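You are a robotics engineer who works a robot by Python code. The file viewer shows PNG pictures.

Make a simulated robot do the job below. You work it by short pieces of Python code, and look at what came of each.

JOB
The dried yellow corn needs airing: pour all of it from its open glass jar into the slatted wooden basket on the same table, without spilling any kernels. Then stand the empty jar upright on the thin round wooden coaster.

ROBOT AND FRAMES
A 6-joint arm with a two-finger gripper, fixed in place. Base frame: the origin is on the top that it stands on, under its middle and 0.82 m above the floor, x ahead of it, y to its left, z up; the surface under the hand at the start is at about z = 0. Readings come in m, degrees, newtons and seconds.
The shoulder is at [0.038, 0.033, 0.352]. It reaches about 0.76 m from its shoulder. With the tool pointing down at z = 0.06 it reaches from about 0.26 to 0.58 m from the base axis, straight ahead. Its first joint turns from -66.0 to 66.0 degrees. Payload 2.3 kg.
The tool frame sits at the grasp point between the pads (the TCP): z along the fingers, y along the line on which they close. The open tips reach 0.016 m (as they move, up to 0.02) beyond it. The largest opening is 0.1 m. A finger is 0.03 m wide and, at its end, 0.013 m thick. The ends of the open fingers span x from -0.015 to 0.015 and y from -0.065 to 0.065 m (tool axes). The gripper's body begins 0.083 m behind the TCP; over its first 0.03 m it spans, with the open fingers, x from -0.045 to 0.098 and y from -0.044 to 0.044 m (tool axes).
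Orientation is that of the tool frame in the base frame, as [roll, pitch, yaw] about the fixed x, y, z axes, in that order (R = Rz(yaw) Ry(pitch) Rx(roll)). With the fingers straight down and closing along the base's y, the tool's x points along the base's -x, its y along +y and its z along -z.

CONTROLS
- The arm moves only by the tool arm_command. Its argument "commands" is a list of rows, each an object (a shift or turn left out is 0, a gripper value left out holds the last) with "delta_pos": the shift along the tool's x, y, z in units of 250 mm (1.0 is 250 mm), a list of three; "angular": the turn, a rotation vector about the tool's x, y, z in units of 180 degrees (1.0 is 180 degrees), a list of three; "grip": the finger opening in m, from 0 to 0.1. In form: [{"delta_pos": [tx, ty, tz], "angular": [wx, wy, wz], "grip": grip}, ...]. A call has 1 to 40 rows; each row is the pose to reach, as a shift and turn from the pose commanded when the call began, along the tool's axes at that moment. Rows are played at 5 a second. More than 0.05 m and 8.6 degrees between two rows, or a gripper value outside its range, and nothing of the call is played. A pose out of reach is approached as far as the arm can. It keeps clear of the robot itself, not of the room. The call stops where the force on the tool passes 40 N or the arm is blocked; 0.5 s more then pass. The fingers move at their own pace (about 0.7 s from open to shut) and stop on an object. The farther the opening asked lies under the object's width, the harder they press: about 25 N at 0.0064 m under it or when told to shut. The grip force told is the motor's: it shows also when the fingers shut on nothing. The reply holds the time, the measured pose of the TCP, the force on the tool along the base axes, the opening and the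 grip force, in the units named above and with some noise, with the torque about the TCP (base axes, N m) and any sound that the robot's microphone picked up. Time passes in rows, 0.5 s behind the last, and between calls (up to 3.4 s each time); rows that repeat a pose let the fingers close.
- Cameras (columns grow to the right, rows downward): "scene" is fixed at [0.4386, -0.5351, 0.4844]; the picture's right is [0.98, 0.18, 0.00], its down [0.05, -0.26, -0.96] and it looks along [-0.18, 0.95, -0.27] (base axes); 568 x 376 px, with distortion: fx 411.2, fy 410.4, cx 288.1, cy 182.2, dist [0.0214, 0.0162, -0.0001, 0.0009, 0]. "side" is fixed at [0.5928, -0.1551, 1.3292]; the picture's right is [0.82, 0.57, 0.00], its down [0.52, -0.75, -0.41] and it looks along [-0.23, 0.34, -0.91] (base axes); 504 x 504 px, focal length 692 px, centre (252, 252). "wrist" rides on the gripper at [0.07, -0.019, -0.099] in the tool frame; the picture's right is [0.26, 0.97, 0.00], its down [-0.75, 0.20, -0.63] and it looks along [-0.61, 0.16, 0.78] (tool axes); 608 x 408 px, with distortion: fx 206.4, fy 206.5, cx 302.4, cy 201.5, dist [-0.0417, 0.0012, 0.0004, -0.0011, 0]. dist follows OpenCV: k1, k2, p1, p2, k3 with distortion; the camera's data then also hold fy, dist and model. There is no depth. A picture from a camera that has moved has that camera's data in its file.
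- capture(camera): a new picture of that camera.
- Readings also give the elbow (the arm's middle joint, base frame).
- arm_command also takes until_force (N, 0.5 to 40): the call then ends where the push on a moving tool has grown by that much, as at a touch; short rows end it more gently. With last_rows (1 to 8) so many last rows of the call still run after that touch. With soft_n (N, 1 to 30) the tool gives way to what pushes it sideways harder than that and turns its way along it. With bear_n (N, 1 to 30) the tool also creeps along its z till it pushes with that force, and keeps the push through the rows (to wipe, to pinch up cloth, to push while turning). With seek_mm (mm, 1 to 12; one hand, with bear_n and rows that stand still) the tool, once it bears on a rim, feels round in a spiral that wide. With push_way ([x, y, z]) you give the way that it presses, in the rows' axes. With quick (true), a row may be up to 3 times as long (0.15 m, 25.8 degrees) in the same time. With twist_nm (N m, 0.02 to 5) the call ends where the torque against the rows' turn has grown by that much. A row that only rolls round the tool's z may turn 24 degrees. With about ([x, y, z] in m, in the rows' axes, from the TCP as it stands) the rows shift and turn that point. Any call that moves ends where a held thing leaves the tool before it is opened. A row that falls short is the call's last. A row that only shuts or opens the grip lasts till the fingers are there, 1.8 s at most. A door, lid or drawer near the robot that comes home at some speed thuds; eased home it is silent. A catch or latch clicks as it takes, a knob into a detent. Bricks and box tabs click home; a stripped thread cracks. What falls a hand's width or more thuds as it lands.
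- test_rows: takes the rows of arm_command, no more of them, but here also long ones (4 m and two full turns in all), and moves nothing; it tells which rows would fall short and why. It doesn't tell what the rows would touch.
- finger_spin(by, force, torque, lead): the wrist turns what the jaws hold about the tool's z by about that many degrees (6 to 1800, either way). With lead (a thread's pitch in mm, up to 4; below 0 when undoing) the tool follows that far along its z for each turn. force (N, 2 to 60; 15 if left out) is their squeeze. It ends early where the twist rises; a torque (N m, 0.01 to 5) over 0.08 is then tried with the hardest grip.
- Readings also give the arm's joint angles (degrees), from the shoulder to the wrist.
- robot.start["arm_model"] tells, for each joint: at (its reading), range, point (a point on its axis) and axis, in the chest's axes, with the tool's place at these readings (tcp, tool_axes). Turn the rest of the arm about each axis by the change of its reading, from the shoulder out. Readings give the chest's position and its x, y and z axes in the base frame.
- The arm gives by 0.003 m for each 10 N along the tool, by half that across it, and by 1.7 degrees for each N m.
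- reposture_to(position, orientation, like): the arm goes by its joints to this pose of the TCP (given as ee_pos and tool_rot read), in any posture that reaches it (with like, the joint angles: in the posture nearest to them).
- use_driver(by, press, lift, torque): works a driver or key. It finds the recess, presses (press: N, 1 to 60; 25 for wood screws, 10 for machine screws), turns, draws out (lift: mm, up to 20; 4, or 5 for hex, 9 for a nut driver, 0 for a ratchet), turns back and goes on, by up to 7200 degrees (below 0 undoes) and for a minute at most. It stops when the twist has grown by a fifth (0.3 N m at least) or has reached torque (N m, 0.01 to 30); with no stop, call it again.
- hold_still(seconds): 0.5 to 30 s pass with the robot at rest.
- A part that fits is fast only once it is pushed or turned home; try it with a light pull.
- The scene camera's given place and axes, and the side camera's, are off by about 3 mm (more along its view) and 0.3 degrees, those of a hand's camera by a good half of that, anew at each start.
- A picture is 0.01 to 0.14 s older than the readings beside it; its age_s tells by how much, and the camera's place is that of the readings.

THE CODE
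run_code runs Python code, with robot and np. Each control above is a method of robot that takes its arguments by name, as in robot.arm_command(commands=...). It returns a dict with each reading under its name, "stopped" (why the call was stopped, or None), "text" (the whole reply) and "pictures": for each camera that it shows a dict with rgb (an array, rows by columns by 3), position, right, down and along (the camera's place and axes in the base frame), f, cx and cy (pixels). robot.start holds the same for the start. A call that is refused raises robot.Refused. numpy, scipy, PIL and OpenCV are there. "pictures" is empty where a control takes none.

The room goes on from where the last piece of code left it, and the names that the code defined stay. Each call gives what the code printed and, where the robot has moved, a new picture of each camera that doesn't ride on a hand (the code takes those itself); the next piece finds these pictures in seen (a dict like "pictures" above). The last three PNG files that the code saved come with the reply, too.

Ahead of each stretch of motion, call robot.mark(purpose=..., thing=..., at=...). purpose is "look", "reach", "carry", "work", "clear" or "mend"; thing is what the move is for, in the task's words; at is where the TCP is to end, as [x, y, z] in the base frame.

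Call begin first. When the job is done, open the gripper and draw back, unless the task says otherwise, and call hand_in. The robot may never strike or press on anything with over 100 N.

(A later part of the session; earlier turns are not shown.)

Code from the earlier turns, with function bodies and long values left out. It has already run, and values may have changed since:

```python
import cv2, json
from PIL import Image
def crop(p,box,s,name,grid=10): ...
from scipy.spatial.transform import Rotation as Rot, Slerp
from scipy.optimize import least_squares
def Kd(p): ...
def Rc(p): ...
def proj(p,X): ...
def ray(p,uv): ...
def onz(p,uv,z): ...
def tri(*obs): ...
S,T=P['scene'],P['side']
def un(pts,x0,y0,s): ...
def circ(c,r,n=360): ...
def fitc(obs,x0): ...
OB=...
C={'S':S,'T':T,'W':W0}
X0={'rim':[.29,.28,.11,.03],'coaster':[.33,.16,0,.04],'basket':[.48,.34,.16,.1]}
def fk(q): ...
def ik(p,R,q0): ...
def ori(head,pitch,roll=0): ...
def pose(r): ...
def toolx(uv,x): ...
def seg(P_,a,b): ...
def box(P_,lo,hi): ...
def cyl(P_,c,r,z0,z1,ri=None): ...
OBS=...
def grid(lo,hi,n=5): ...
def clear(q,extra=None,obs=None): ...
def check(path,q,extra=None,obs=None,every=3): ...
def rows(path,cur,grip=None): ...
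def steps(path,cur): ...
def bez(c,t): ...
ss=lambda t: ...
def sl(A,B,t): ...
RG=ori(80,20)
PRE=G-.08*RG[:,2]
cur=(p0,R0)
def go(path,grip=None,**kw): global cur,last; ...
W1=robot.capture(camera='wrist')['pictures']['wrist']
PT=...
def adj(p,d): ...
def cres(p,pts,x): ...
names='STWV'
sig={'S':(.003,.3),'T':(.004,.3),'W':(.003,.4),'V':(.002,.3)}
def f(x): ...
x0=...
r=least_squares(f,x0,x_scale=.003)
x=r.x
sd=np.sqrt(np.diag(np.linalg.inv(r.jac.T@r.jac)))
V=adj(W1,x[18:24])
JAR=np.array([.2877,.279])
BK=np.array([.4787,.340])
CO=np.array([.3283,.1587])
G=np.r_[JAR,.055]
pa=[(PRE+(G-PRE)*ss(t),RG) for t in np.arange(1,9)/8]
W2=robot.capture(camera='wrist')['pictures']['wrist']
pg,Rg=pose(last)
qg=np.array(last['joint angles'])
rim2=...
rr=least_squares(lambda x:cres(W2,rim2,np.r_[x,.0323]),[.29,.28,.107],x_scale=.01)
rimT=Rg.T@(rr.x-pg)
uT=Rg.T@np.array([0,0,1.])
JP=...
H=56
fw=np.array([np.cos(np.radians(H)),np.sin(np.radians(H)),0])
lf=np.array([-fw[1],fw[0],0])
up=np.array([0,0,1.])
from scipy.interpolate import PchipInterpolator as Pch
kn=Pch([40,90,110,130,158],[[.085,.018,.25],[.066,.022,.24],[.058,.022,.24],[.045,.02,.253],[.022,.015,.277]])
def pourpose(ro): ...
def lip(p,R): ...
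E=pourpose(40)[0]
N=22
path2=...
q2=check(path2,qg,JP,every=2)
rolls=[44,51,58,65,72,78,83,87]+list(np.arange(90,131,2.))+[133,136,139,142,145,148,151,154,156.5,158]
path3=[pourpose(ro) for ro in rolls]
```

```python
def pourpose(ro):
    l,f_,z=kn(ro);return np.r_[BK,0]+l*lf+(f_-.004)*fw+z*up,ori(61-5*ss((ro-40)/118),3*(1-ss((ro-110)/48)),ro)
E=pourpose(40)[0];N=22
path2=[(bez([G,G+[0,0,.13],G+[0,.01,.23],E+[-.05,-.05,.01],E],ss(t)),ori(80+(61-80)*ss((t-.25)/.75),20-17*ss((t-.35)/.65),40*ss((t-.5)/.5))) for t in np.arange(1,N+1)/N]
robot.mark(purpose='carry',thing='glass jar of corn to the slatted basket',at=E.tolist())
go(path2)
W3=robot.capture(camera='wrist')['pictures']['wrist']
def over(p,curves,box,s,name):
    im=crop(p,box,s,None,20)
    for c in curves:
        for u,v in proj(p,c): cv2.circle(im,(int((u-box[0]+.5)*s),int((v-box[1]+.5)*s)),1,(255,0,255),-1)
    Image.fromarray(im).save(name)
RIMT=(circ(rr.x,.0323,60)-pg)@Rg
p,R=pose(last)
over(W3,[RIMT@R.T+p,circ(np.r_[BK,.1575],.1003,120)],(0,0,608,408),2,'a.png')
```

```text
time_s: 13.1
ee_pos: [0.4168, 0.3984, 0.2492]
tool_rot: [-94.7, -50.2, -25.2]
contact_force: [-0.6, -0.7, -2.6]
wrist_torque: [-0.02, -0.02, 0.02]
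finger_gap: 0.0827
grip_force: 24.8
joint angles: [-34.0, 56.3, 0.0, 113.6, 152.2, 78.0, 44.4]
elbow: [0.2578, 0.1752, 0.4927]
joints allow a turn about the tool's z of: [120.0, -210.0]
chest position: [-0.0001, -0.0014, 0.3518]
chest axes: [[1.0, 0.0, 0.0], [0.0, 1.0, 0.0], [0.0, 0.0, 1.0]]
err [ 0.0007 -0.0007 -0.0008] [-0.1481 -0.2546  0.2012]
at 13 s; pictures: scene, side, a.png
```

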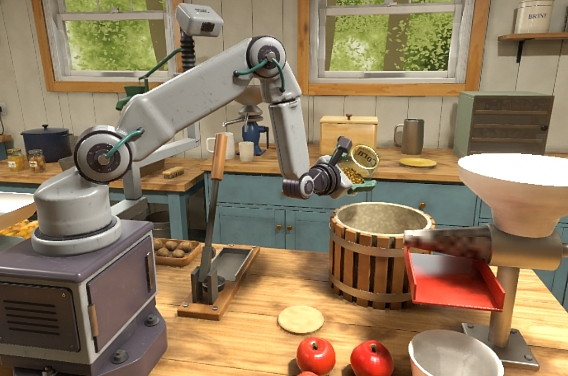

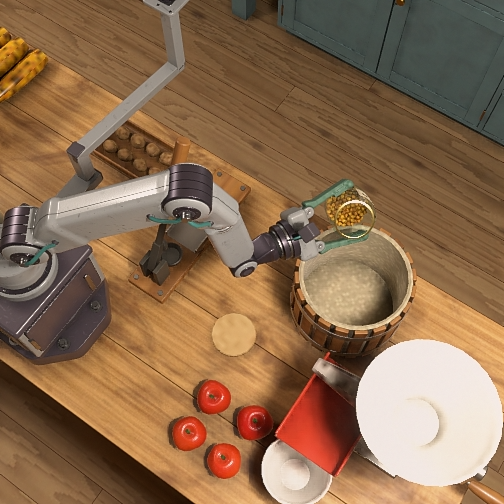

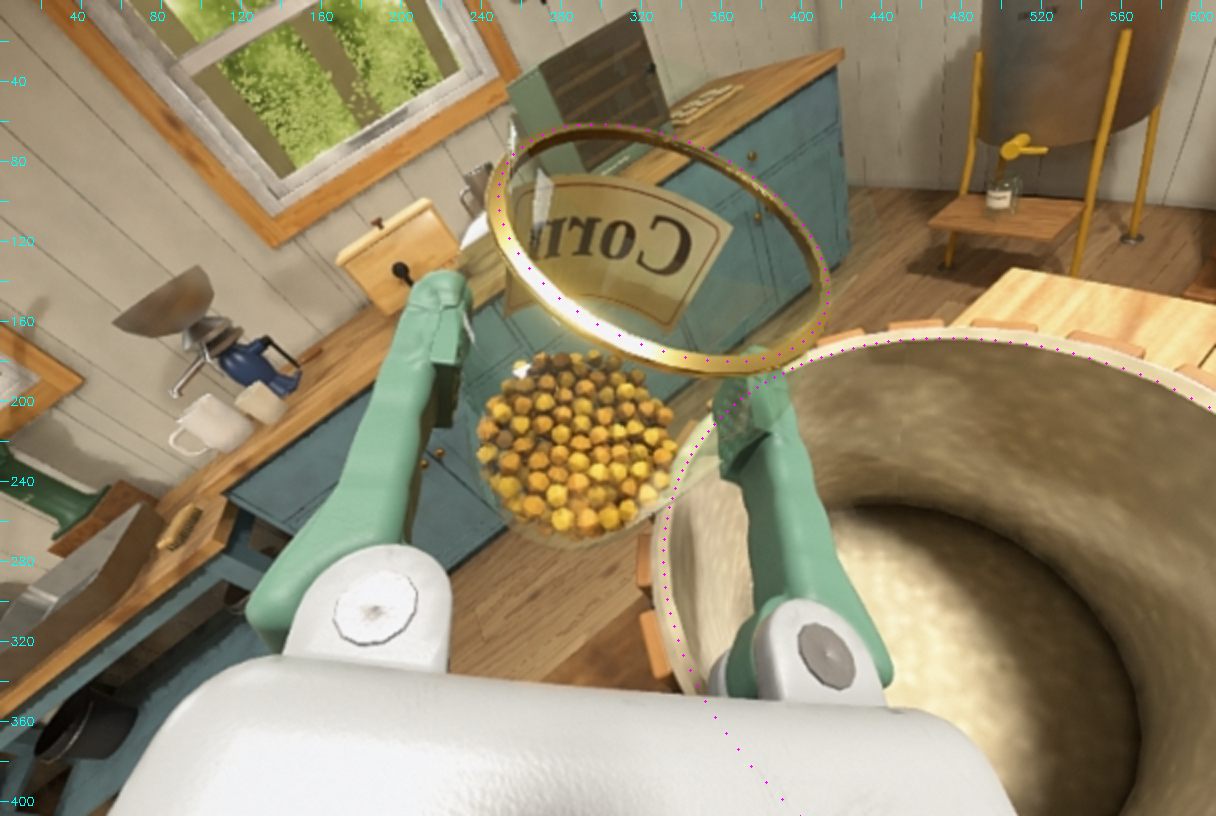

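```python
rolls=[44,51,58,65,71,76,80,83,86,88]+list(np.arange(90,131,2.))+[133,136,139,142,145,148,150]
path3=[pourpose(ro) for ro in rolls]
q3=check(path3,np.array(last['joint angles']),JP,every=50)
robot.mark(purpose='work',thing='pour the corn into the slatted basket',at=path3[-1][0].tolist())
go(path3)
W4=robot.capture(camera='wrist')['pictures']['wrist']
crop(W4,(0,0,608,408),2,'a.png',20)
```

```text
0 [0.418 0.399 0.249] [-34.  56.   0. 114. 153.  78.  49.] dq 4.2 e 0.000 basket 0.024
37 [0.462 0.367 0.269] [-29.  55.   0. 111. 152.  78. 156.] dq 2.2 e 0.000 basket 0.023
{'lever': (0.129, 0), 'cracker': (0.187, 0), 'basket': (0.023, 7), 'hopper': (0.115, 28), 'chute': (0.041, 31), 'apples': (0.173, 15), 'base': (0.19, 0), 'table': (0.172, 15)}
time_s: 21.3
ee_pos: [0.4614, 0.3667, 0.2679]
tool_rot: [-90.4, 59.9, -34.2]
contact_force: [0.1, 0.1, -2.3]
wrist_torque: [0.02, 0.01, -0.01]
finger_gap: 0.0827
grip_force: 25.1
joint angles: [-28.9, 55.4, 0.0, 110.7, 151.9, 77.5, 156.3]
elbow: [0.2705, 0.1486, 0.4993]
joints allow a turn about the tool's z of: [10.0, -320.0]
chest position: [-0.0001, -0.0014, 0.3518]
chest axes: [[1.0, 0.0, 0.0], [0.0, 1.0, 0.0], [0.0, 0.0, 1.0]]
err [-0.0002 -0.0001 -0.0015] [-0.0375 -0.0946  0.0806]
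at 22 s; pictures: scene, side, a.png
```

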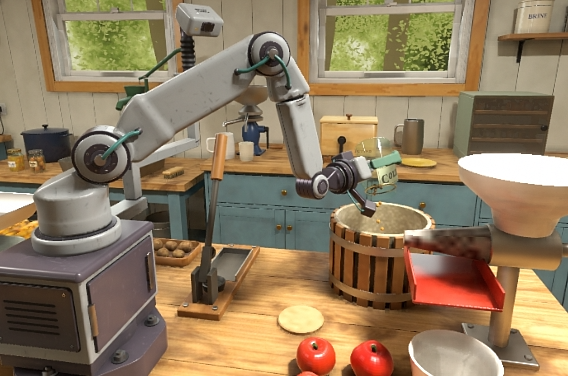

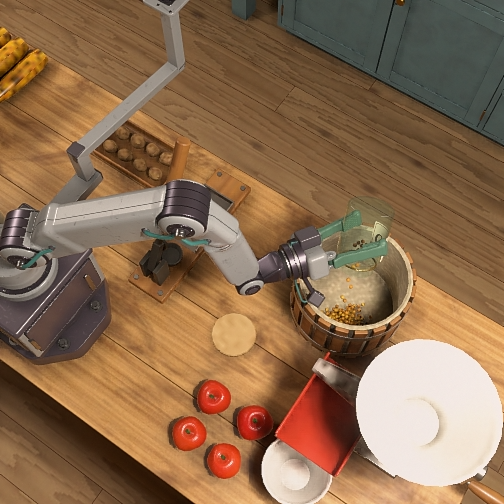

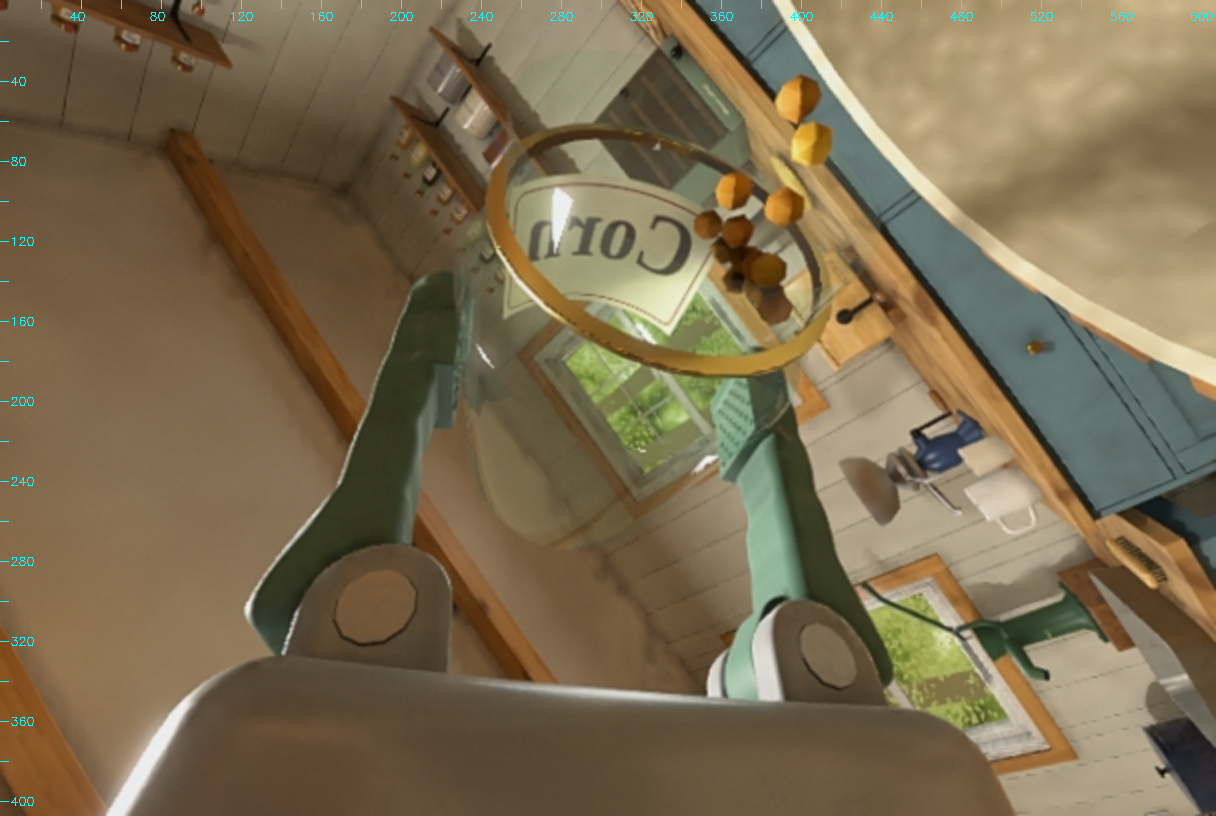

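```python
r_=robot.capture(camera='wrist');W5=r_['pictures']['wrist'];print(r_['text'])
crop(W5,(0,0,608,408),2,'a.png',20)
T5=robot.capture(camera='side')['pictures']['side'];crop(T5,(230,170,450,400),5,'b.png')
S5=robot.capture(camera='scene')['pictures']['scene'];crop(S5,(290,120,460,330),5,'c.png')
```

```text
taken
at 23 s; pictures: a.png, b.png, c.png
```

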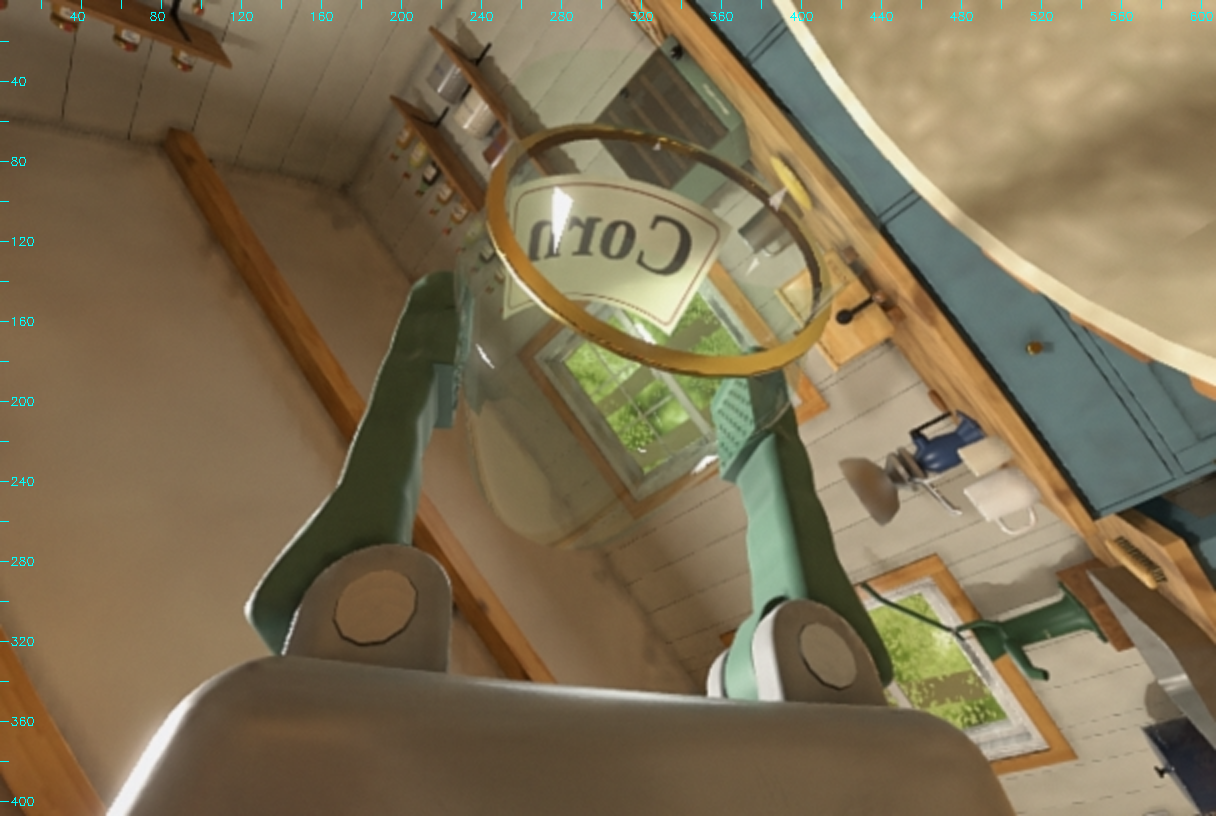

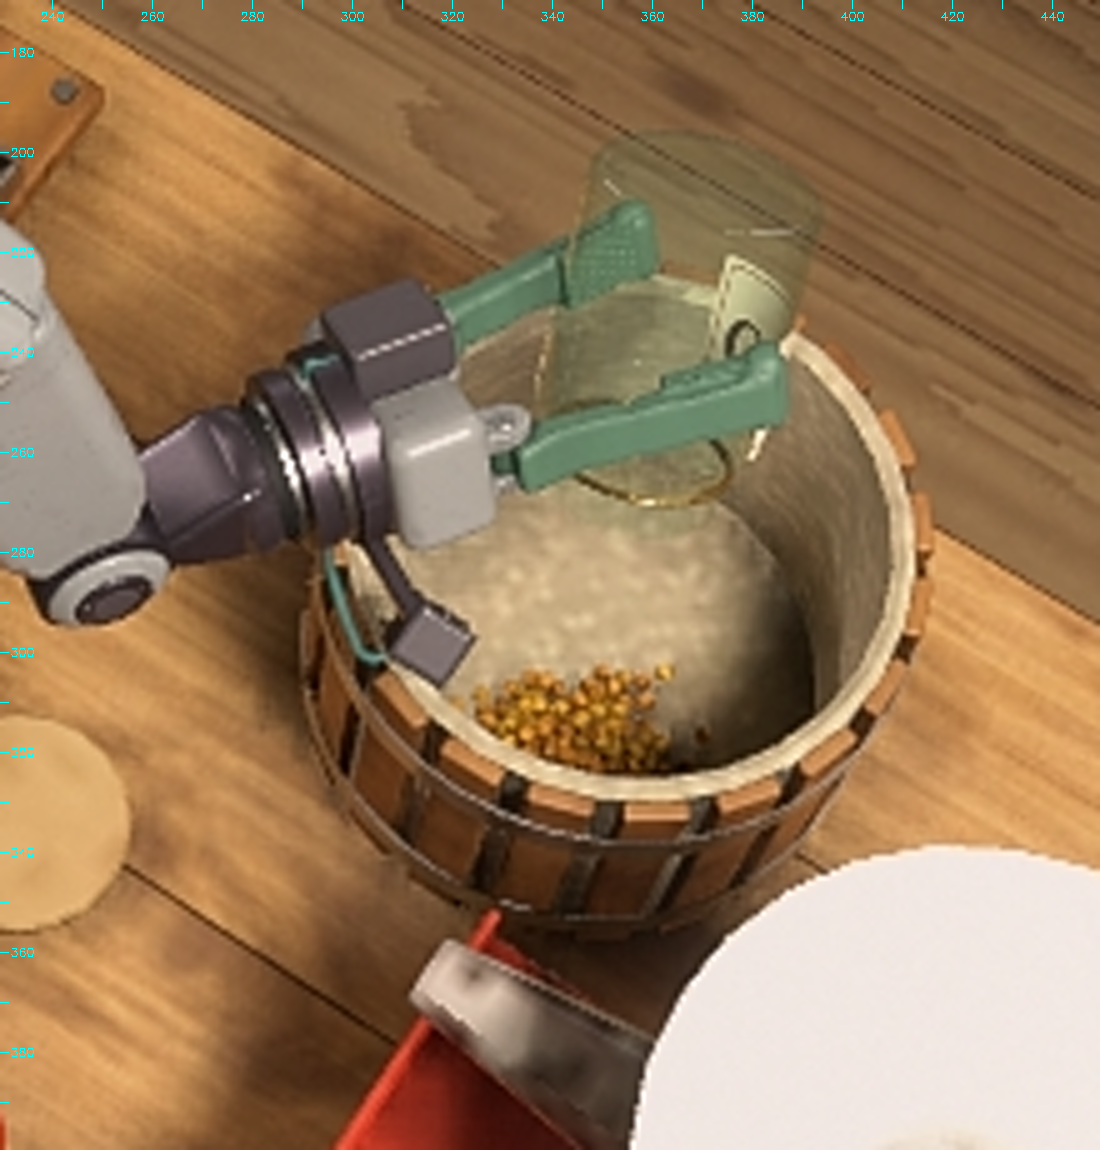

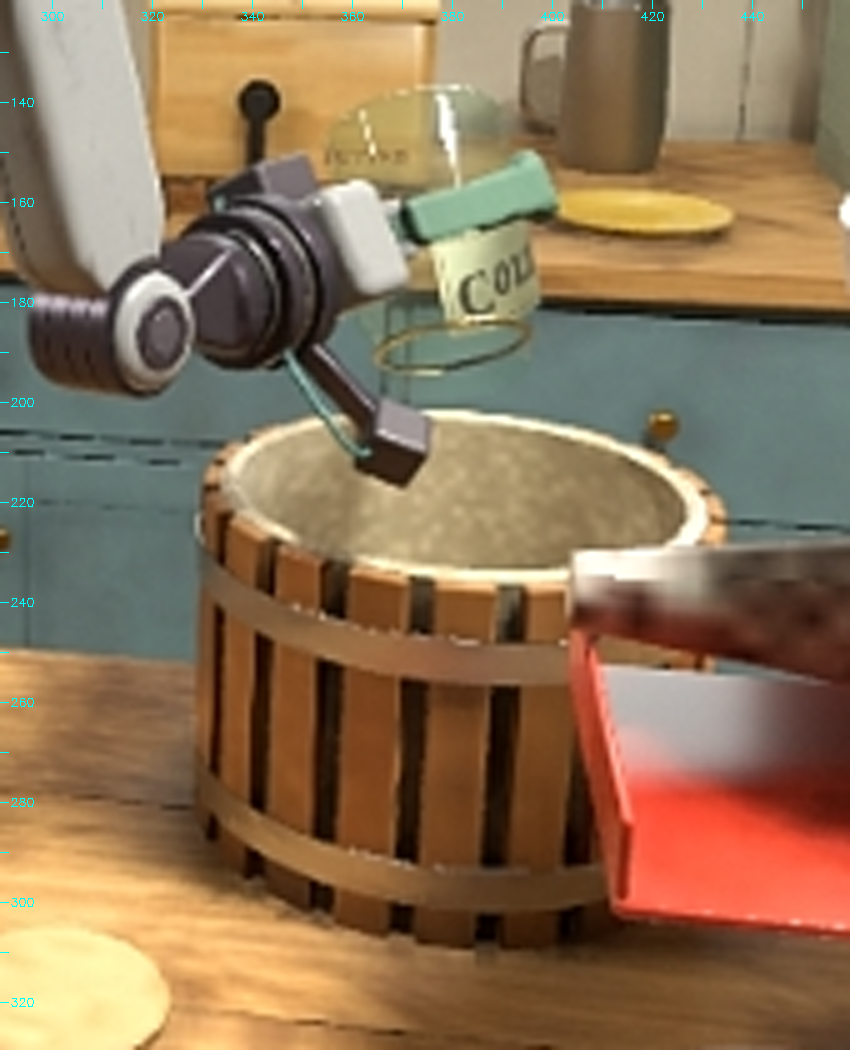

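```python
p5,R5=pose(last)
crop(W2,(220,50,430,290),4,'a.png');crop(W5,(220,50,430,290),4,'b.png')
AP=[[.374,.032,.035],[.463,.037,.035],onz(T,(188,433),.04),onz(T,(223,460),.04)];print(AP)
OBS['apples']=lambda P_:np.min([np.linalg.norm(P_-np.array(a),axis=1)-.04 for a in AP],axis=0)
HP=64;RP=ori(HP,20.5);PL=np.r_[CO,.055+.006];AB=PL+[0,0,.014];A=cur[0];N=36
def p4(t):
    return (bez([A,A+[-.06,-.01,.02],[.345,.28,.29],[.345,.19,.21],AB+[0,0,.05],AB],ss(t)),ori(56.07+(HP-56.07)*ss(t/.6)+8*np.sin(np.pi*ss(t))**2,.2+20.3*ss((t-.1)/.6),150*(1-ss(t/.78))))
path4=[p4(t) for t in np.arange(1,N+1)/N]
q4=check(path4+[(PL,RP)],np.array(last['joint angles']),JP,every=2);print(steps(path4,cur))
print(robot.test_rows(commands=rows(path4+[(PL,RP)],cur))['text'])
```

```text
[[0.374, 0.032, 0.035], [0.463, 0.037, 0.035], array([ 0.3765, -0.0464,  0.04  ]), array([ 0.4568, -0.049 ,  0.04  ])]
0 [0.461 0.367 0.27 ] [-29.  55.   0. 111. 152.  78. 156.] dq 0.5 e 0.000 basket 0.024
2 [0.456 0.366 0.271] [-29.  55.   0. 112. 152.  78. 151.] dq 2.8 e 0.000 basket 0.03
4 [0.446 0.362 0.274] [-29.  53.   0. 115. 151.  79. 143.] dq 4.5 e 0.000 chute 0.04
6 [0.433 0.356 0.277] [-28.  51.   0. 119. 149.  80. 132.] dq 5.9 e 0.000 chute 0.049
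8 [0.417 0.345 0.278] [-27.  49.   0. 123. 146.  80. 118.] dq 7.0 e 0.000 chute 0.061
10 [0.401 0.329 0.277] [-24.  47.   0. 127. 140.  79. 103.] dq 7.9 e 0.000 basket 0.061
12 [0.385 0.308 0.271] [-21.  45.   0. 131. 134.  79.  86.] dq 8.6 e 0.000 basket 0.05
14 [0.371 0.283 0.259] [-16.  45.   0. 134. 127.  78.  68.] dq 9.1 e 0.000 basket 0.038
16 [0.359 0.257 0.242] [-12.  46.   0. 136. 121.  77.  49.] dq 9.5 e 0.000 basket 0.028
18 [0.35  0.231 0.22 ] [ -7.  50.   0. 138. 118.  77.  30.] dq 9.6 e 0.000 basket 0.031
20 [0.343 0.209 0.195] [ -4.  54.   0. 139. 116.  77.  12.] dq 9.1 e 0.000 basket 0.041
22 [0.338 0.19  0.169] [ -1.  60.   0. 139. 116.  78.  -5.] dq 7.8 e 0.000 basket 0.054
24 [0.334 0.176 0.143] [  2.  66.   0. 138. 117.  79. -18.] dq 5.9 e 0.000 basket 0.065
26 [0.331 0.167 0.121] [  3.  71.   0. 136. 118.  81. -25.] dq 3.3 e 0.000 apples 0.048
28 [0.33  0.162 0.103] [  4.  76.   0. 134. 118.  82. -28.] dq 2.0 e 0.000 apples 0.034
30 [0.329 0.16  0.089] [  5.  79.   0. 133. 118.  83. -29.] dq 1.4 e 0.000 apples 0.025
32 [0.328 0.159 0.08 ] [  5.  81.   0. 131. 118.  83. -30.] dq 0.8 e 0.000 table 0.018
34 [0.328 0.159 0.076] [  5.  81.   0. 130. 118.  83. -30.] dq 0.3 e 0.000 table 0.013
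36 [0.328 0.159 0.061] [  5.  84.   0. 128. 118.  83. -30.] dq 2.7 e 0.000 table -0.001
{'lever': (0.104, 36), 'cracker': (0.079, 36), 'basket': (0.024, 0), 'hopper': (0.116, 3), 'chute': (0.04, 4), 'apples': (0.012, 36), 'base': (0.089, 31), 'table': (-0.001, 36)}
(np.float64(0.017561124269972396), np.float64(8.453688538432583))
every row is in reach
at 23 s; pictures: scene, side, a.png, b.png
```

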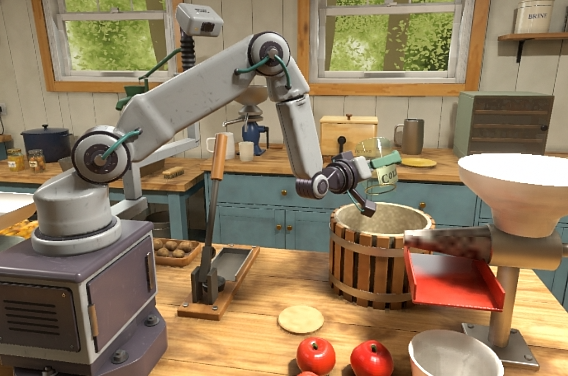

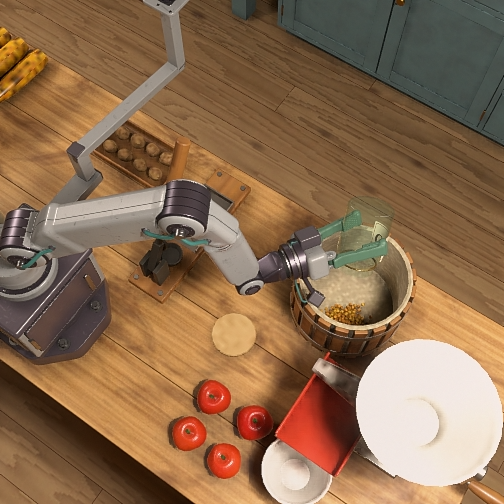

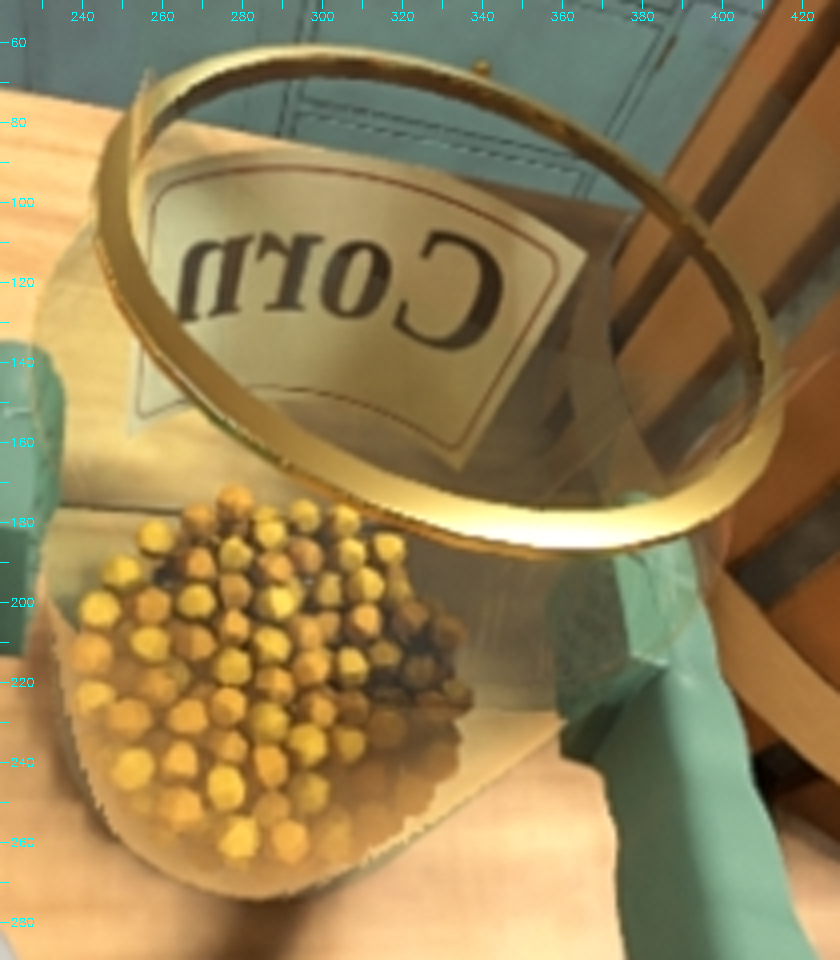

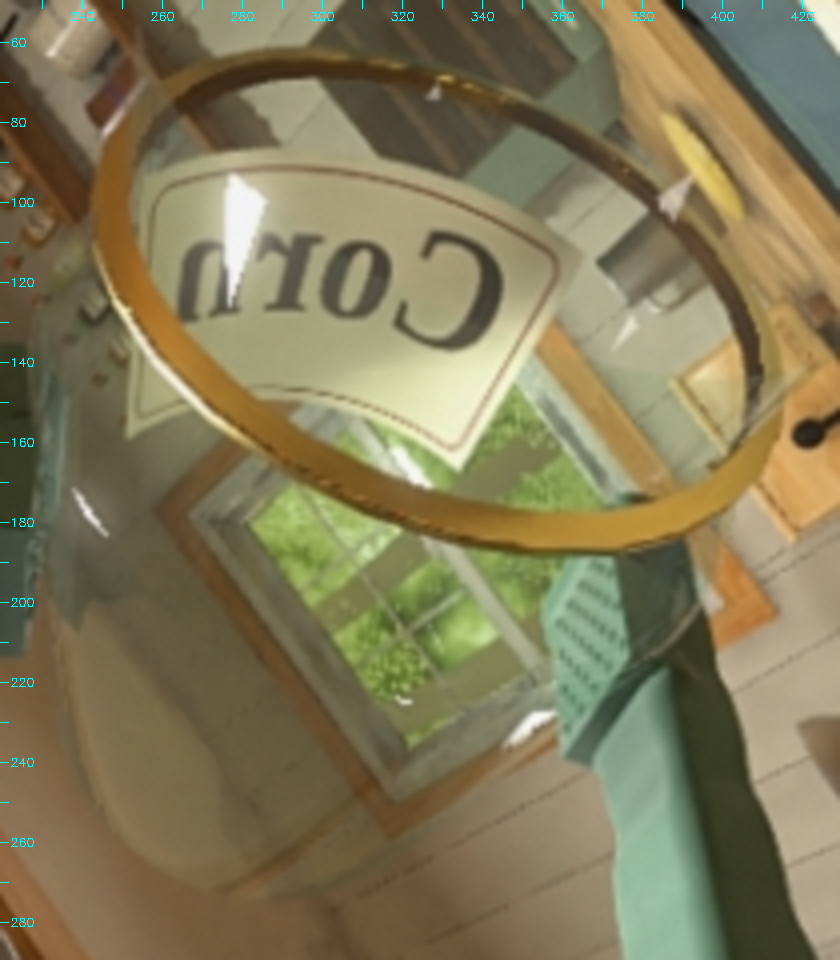

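```python
HP=52;RP=ori(HP,20.2);N=35
def p4(t):
    s=ss(t*.96)/ss(.96)
    return (bez([A,A+[-.06,-.01,.02],[.345,.28,.29],[.345,.19,.21],AB+[0,0,.05],AB],s),ori(56.07+(HP-56.07)*ss((t-.3)/.6),.2+20*ss((t-.1)/.65),150*(1-ss(t/.82))))
path4=[p4(t) for t in np.arange(1,N+1)/N]
q4=check(path4+[(PL,RP)],np.array(last['joint angles']),JP,every=6);st=steps(path4,cur);print(st)
assert st[1]<8.6
q=np.array(last['joint angles'])
for p,R in path4:
    q,_=ik(p,R,q);c=clear(q,JP);c.pop('table');assert min(c.values())>.018 and q[3]<146.5 and q[4]<162,(c,q)
robot.mark(purpose='carry',thing='empty jar to the round wooden coaster',at=PL.tolist())
go(path4)
W6=robot.capture(camera='wrist')['pictures']['wrist']
p,R=pose(last)
over(W6,[circ(np.r_[CO,.0065],.044,60)],(190,40,450,310),4,'a.png')
```

```text
0 [0.461 0.367 0.27 ] [-29.  55.   0. 111. 152.  78. 156.] dq 0.5 e 0.000 basket 0.024
6 [0.433 0.356 0.277] [-30.  51.   0. 120. 153.  80. 132.] dq 6.0 e 0.000 chute 0.052
12 [0.386 0.309 0.271] [-27.  45.   0. 136. 151.  83.  85.] dq 8.8 e 0.000 basket 0.051
18 [0.351 0.234 0.222] [-16.  52.   0. 148. 143.  90.  28.] dq 9.7 e 0.000 basket 0.023
24 [0.334 0.177 0.146] [ -5.  70.   0. 147. 135.  96. -20.] dq 5.8 e 0.000 base 0.062
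30 [0.329 0.16  0.09 ] [ -1.  83.   0. 139. 132.  98. -32.] dq 1.4 e 0.000 table 0.028
35 [0.328 0.159 0.061] [ -0.  89.   0. 133. 132.  97. -32.] dq 2.8 e 0.000 table -0.001
{'lever': (0.089, 35), 'cracker': (0.061, 35), 'basket': (0.023, 18), 'hopper': (0.117, 0), 'chute': (0.043, 2), 'apples': (0.026, 35), 'base': (0.053, 31), 'table': (-0.001, 35)}
(np.float64(0.017408824387454613), np.float64(7.917518131058214))
Traceback (most recent call last):
  File "code15", line 11, in <module>
    q,_=ik(p,R,q);c=clear(q,JP);c.pop('table');assert min(c.values())>.018 and q[3]<146.5 and q[4]<162,(c,q)
                                                      ^^^^^^^^^^^^^^^^^^^^^^^^^^^^^^^^^^^^^^^^^^^^^^^^
AssertionError: ({'lever': np.float64(0.1071140140891031), 'cracker': np.float64(0.16067281662297575), 'basket': np.float64(0.02454845869322577), 'hopper': np.float64(0.18165294478164362), 'chute': np.float64(0.10312471990027834), 'apples': np.float64(0.1738838358124987), 'base': np.float64(0.10051003656020452)}, array([-18.0821,  49.1454,   0.    , 147.1304, 144.4919,  88.9636,  37.3279]))
at 23 s; pictures: none, as the robot has not moved
```

```python
HP=55;RP=ori(HP,20.2);N=35
def p4(t):
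    s=ss(t*.96)/ss(.96)
    return (bez([A,A+[-.06,-.01,.02],[.345,.28,.29],[.345,.19,.21],AB+[0,0,.05],AB],s),ori(56.07+(HP-56.07)*ss(t)+12*np.sin(np.pi*t**1.15)**2,.2+20*ss((t-.1)/.65),150*(1-ss(t/.82))))
path4=[p4(t) for t in np.arange(1,N+1)/N]
q4=check(path4+[(PL,RP)],np.array(last['joint angles']),JP,every=6);st=steps(path4,cur);print(st)
assert st[1]<8.6
q=np.array(last['joint angles'])
for p,R in path4:
    q,_=ik(p,R,q);c=clear(q,JP);c.pop('table');assert min(c.values())>.018 and q[3]<145 and q[4]<162,(c,q)
robot.mark(purpose='carry',thing='empty jar to the round wooden coaster',at=PL.tolist())
go(path4)
W6=robot.capture(camera='wrist')['pictures']['wrist']
over(W6,[circ(np.r_[CO,.0065],.044,60)],(190,40,450,310),4,'a.png')
```

```text
0 [0.461 0.367 0.27 ] [-29.  55.   0. 111. 152.  78. 156.] dq 0.5 e 0.000 basket 0.024
6 [0.433 0.356 0.277] [-28.  51.   0. 119. 149.  80. 133.] dq 5.7 e 0.000 chute 0.048
12 [0.386 0.309 0.271] [-22.  45.   0. 132. 137.  80.  87.] dq 8.6 e 0.000 basket 0.051
18 [0.351 0.234 0.222] [ -9.  50.   0. 140. 124.  80.  31.] dq 9.6 e 0.000 basket 0.028
24 [0.334 0.177 0.146] [  1.  66.   0. 141. 121.  83. -17.] dq 6.1 e 0.000 basket 0.064
30 [0.329 0.16  0.09 ] [  2.  81.   0. 136. 126.  91. -32.] dq 1.7 e 0.000 table 0.028
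35 [0.328 0.159 0.061] [  1.  88.   0. 132. 128.  94. -32.] dq 2.7 e 0.000 table -0.001
{'lever': (0.092, 35), 'cracker': (0.065, 35), 'basket': (0.024, 0), 'hopper': (0.116, 3), 'chute': (0.041, 3), 'apples': (0.025, 35), 'base': (0.062, 33), 'table': (-0.001, 35)}
(np.float64(0.017408824387454613), np.float64(8.110819600259958))
time_s: 30.0
ee_pos: [0.3282, 0.1585, 0.0733]
tool_rot: [179.7, -70.0, 55.6]
contact_force: [0.3, 1.0, -2.9]
wrist_torque: [0.0, 0.0, 0.01]
finger_gap: 0.0827
grip_force: 24.6
joint angles: [1.5, 85.1, 0.0, 134.3, 128.1, 93.6, -32.2]
elbow: [0.3468, -0.0077, 0.3496]
joints allow a turn about the tool's z of: [200.0, -140.0]
chest position: [-0.0001, -0.0014, 0.3518]
chest axes: [[1.0, 0.0, 0.0], [0.0, 1.0, 0.0], [0.0, 0.0, 1.0]]
err [-0.0001 -0.0002 -0.0017] [ 0.1057 -0.1986  0.3183]
at 30 s; pictures: scene, side, a.png
```

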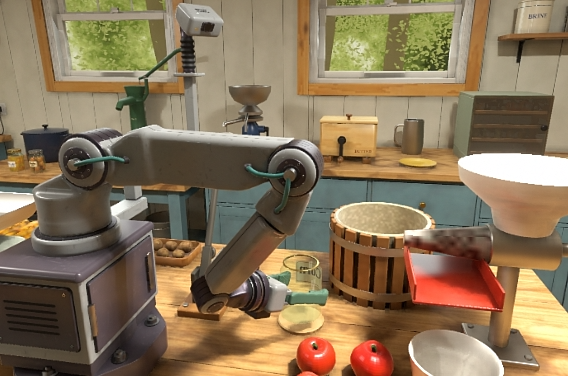

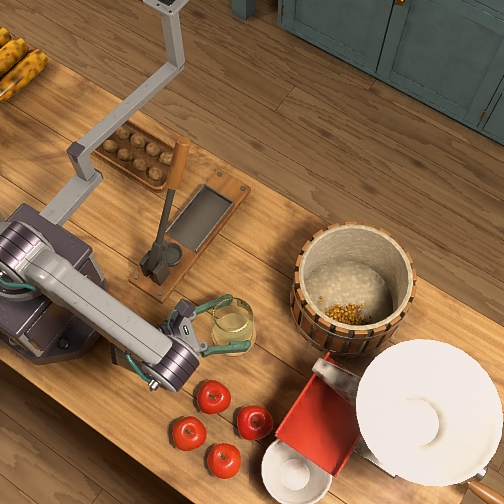

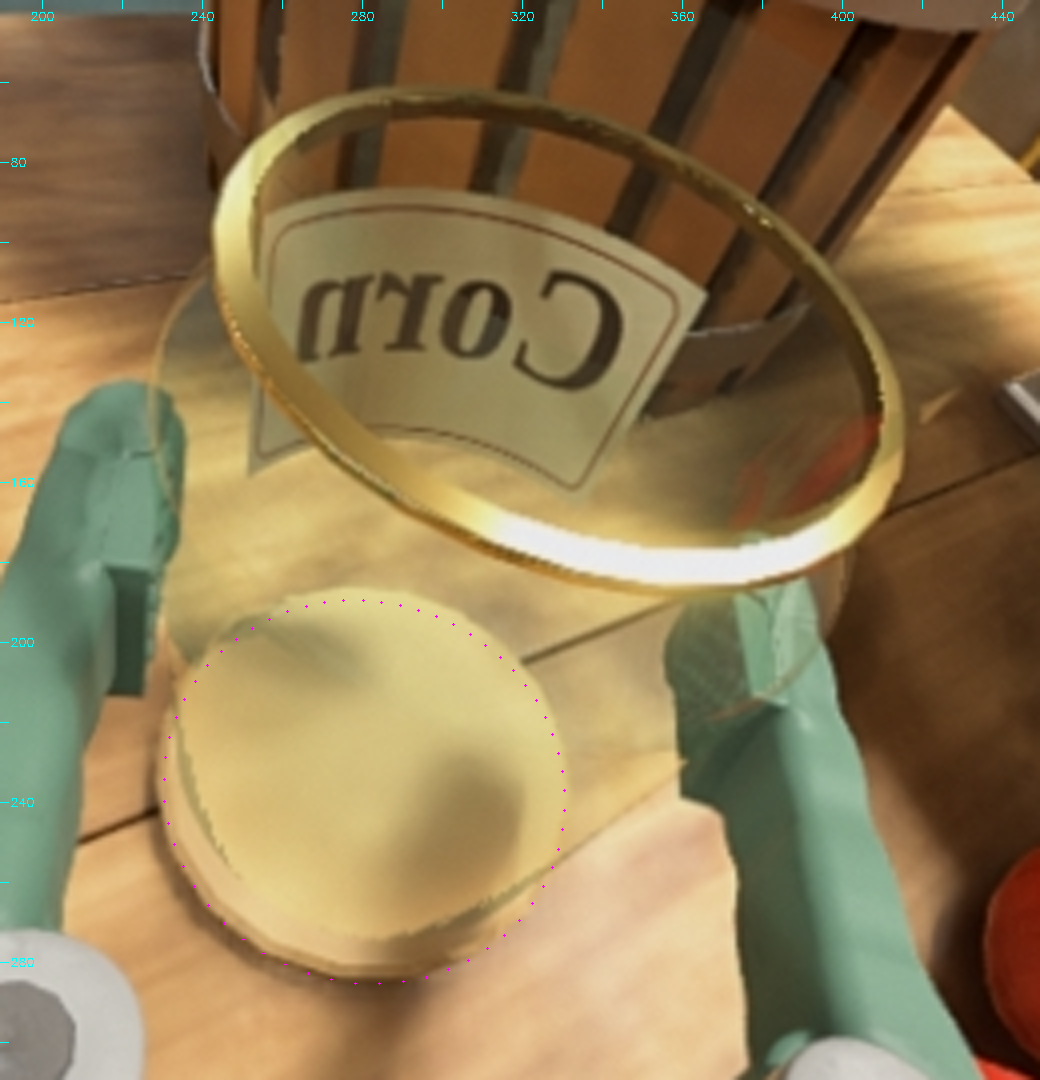

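```python
fwP=np.array([np.cos(np.radians(HP)),np.sin(np.radians(HP)),0])
sh=.002*fwP+.002*RP[:,1]
path5=[(AB+sh*min(1,(i+1)/2)-up*d,RP) for i,d in enumerate([.004,.008,.0105,.012,.0133,.0146,.0158,.017,.018])]
robot.mark(purpose='carry',thing='empty jar onto the round wooden coaster',at=(PL+sh).tolist())
go(path5,until_force=3.5)
W7=robot.capture(camera='wrist')['pictures']['wrist']
crop(W7,(190,40,450,310),4,'a.png',20)
```

```text
time_s: 31.6
ee_pos: [0.3317, 0.1592, 0.064]
tool_rot: [179.7, -70.1, 55.6]
contact_force: [0.4, 0.3, -0.4]
wrist_torque: [0.04, 0.0, 0.02]
finger_gap: 0.0827
grip_force: 24.8
joint angles: [1.5, 86.7, 0.0, 131.6, 128.1, 93.0, -31.4]
elbow: [0.3492, -0.0108, 0.3425]
joints allow a turn about the tool's z of: [200.0, -140.0]
chest position: [-0.0001, -0.0014, 0.3518]
chest axes: [[1.0, 0.0, 0.0], [0.0, 1.0, 0.0], [0.0, 0.0, 1.0]]
stopped in row 5: the force on the tool changed by as much as was asked; the commanded pose now lies on the row's line, as far along as the tool got
err [0.0006 0.     0.007 ] [ 0.1881 -0.2553  0.3182]
at 32 s; pictures: scene, side, a.png
```

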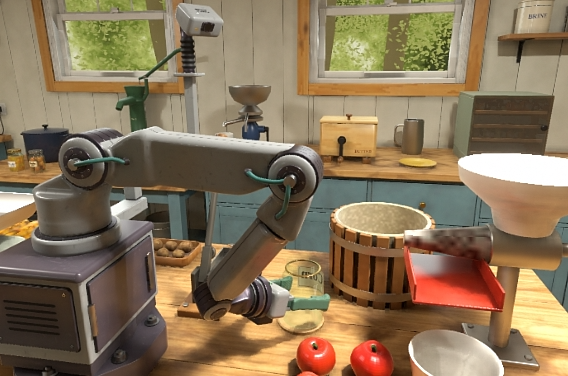

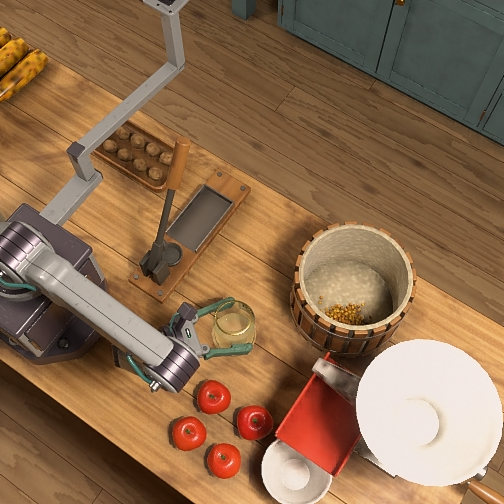

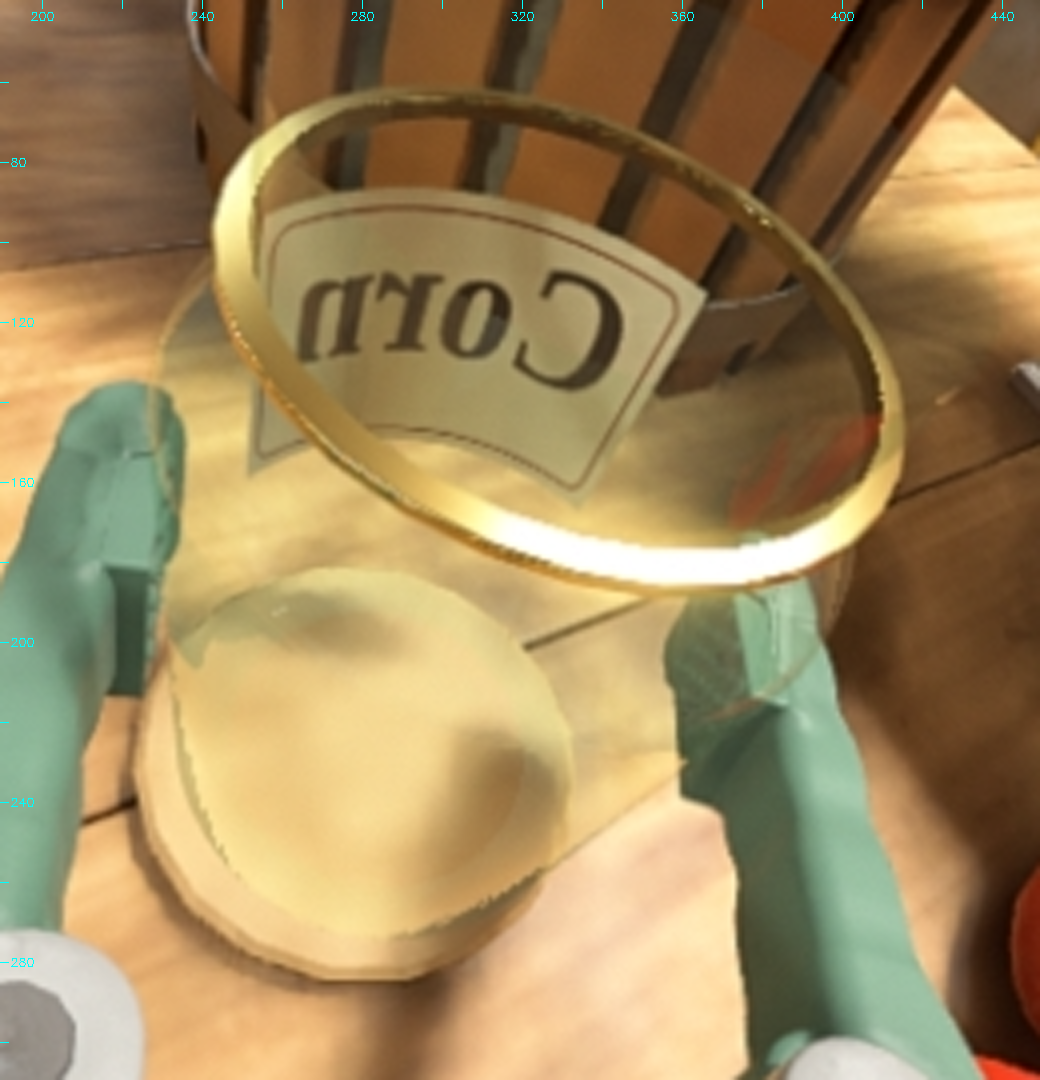

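```python
p7,R7=pose(last)
co7=un([(142,770),(152,685),(210,615),(280,577),(350,567),(430,580),(500,622),(550,685),(572,770),(545,870),(480,935),(400,968),(320,968),(230,925),(165,850)],190,40,4)
r7=least_squares(lambda x:cres(W7,co7,np.r_[x,.044]),[.33,.16,.007],x_scale=.01)
print('coaster',r7.x,np.round(r7.fun,1),'jar base',p7+R7@(Rg.T@(np.r_[rr.x[:2],0]-pg)))
crop(seen['scene'],(255,245,345,350),9,'a.png');crop(seen['side'],(190,285,280,375),9,'b.png')
cur=(p7,RP)
OUT=p7-.075*fwP+up*.075;N=14
path6=[(bez([p7,p7-.04*fwP+up*.015,p7-.065*fwP+up*.035,OUT],ss(t)),ori(HP+17*ss((t-.3)/.7),20.2+8*ss((t-.3)/.7))) for t in np.arange(1,N+1)/N]
HAND=np.r_[grid([-.015,.046,-.02],[.015,.065,.02]),grid([-.015,-.065,-.02],[.015,-.046,.02]),grid([-.015,.035,-.083],[.015,.058,-.035]),grid([-.015,-.058,-.083],[.015,-.035,-.035]),grid([-.045,-.046,-.125],[.035,.046,-.083]),grid([.035,-.044,-.13],[.1,0,-.088])]
O3=dict(OBS,jar=lambda P_:cyl(P_,p7[:2],.04,0,.12))
check(path6,np.array(last['joint angles']),obs=O3,every=1);print(steps(path6,cur))
```

```text
coaster [0.3297 0.1611 0.0085] [-0.2  0.8 -0.5 -0.4 -0.4  0.3  0.4  0.4  0.2 -0.4 -0.7  0.2  0.7 -0.1 -0.2] jar base [0.3298 0.1607 0.0104]
0 [0.331 0.158 0.065] [  2.  87.   0. 132. 128.  93. -32.] dq 0.7 e 0.000 jar 0.006
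1 [0.328 0.154 0.067] [  3.  87.   0. 133. 127.  93. -33.] dq 1.1 e 0.000 jar 0.006
2 [0.324 0.148 0.07 ] [  4.  86.   0. 134. 126.  93. -34.] dq 1.6 e 0.000 jar 0.006
3 [0.319 0.141 0.074] [  6.  86.   0. 136. 125.  92. -36.] dq 2.0 e 0.000 jar 0.006
4 [0.314 0.134 0.079] [  9.  86.   0. 137. 123.  91. -38.] dq 2.4 e 0.000 jar 0.006
5 [0.309 0.126 0.085] [ 11.  84.   0. 139. 120.  89. -39.] dq 2.7 e 0.000 jar 0.008
6 [0.304 0.119 0.092] [ 14.  81.   0. 140. 117.  85. -39.] dq 3.8 e 0.000 jar 0.01
7 [0.299 0.113 0.1  ] [ 16.  78.   0. 141. 115.  81. -39.] dq 4.3 e 0.000 jar 0.011
8 [0.296 0.108 0.109] [ 17.  75.   0. 142. 112.  76. -38.] dq 4.4 e 0.000 jar 0.013
9 [0.293 0.104 0.117] [ 18.  71.   0. 143. 109.  72. -35.] dq 4.0 e 0.000 jar 0.014
10 [0.291 0.101 0.126] [ 19.  67.   0. 143. 106.  69. -33.] dq 3.6 e 0.000 jar 0.017
11 [0.29  0.099 0.133] [ 19.  64.   0. 143. 104.  66. -31.] dq 3.0 e 0.000 jar 0.019
12 [0.289 0.098 0.137] [ 19.  62.   0. 144. 102.  65. -29.] dq 2.0 e 0.000 jar 0.021
13 [0.289 0.098 0.139] [ 19.  61.   0. 144. 102.  64. -28.] dq 0.7 e 0.000 jar 0.021
{'lever': (0.092, 2), 'cracker': (0.069, 0), 'basket': (0.098, 0), 'hopper': (0.226, 0), 'chute': (0.107, 0), 'apples': (0.021, 4), 'base': (0.047, 5), 'table': (0.036, 0), 'jar': (0.006, 0)}
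(np.float64(0.01111654010796301), np.float64(2.8465710011591976))
at 32 s; pictures: a.png, b.png
```

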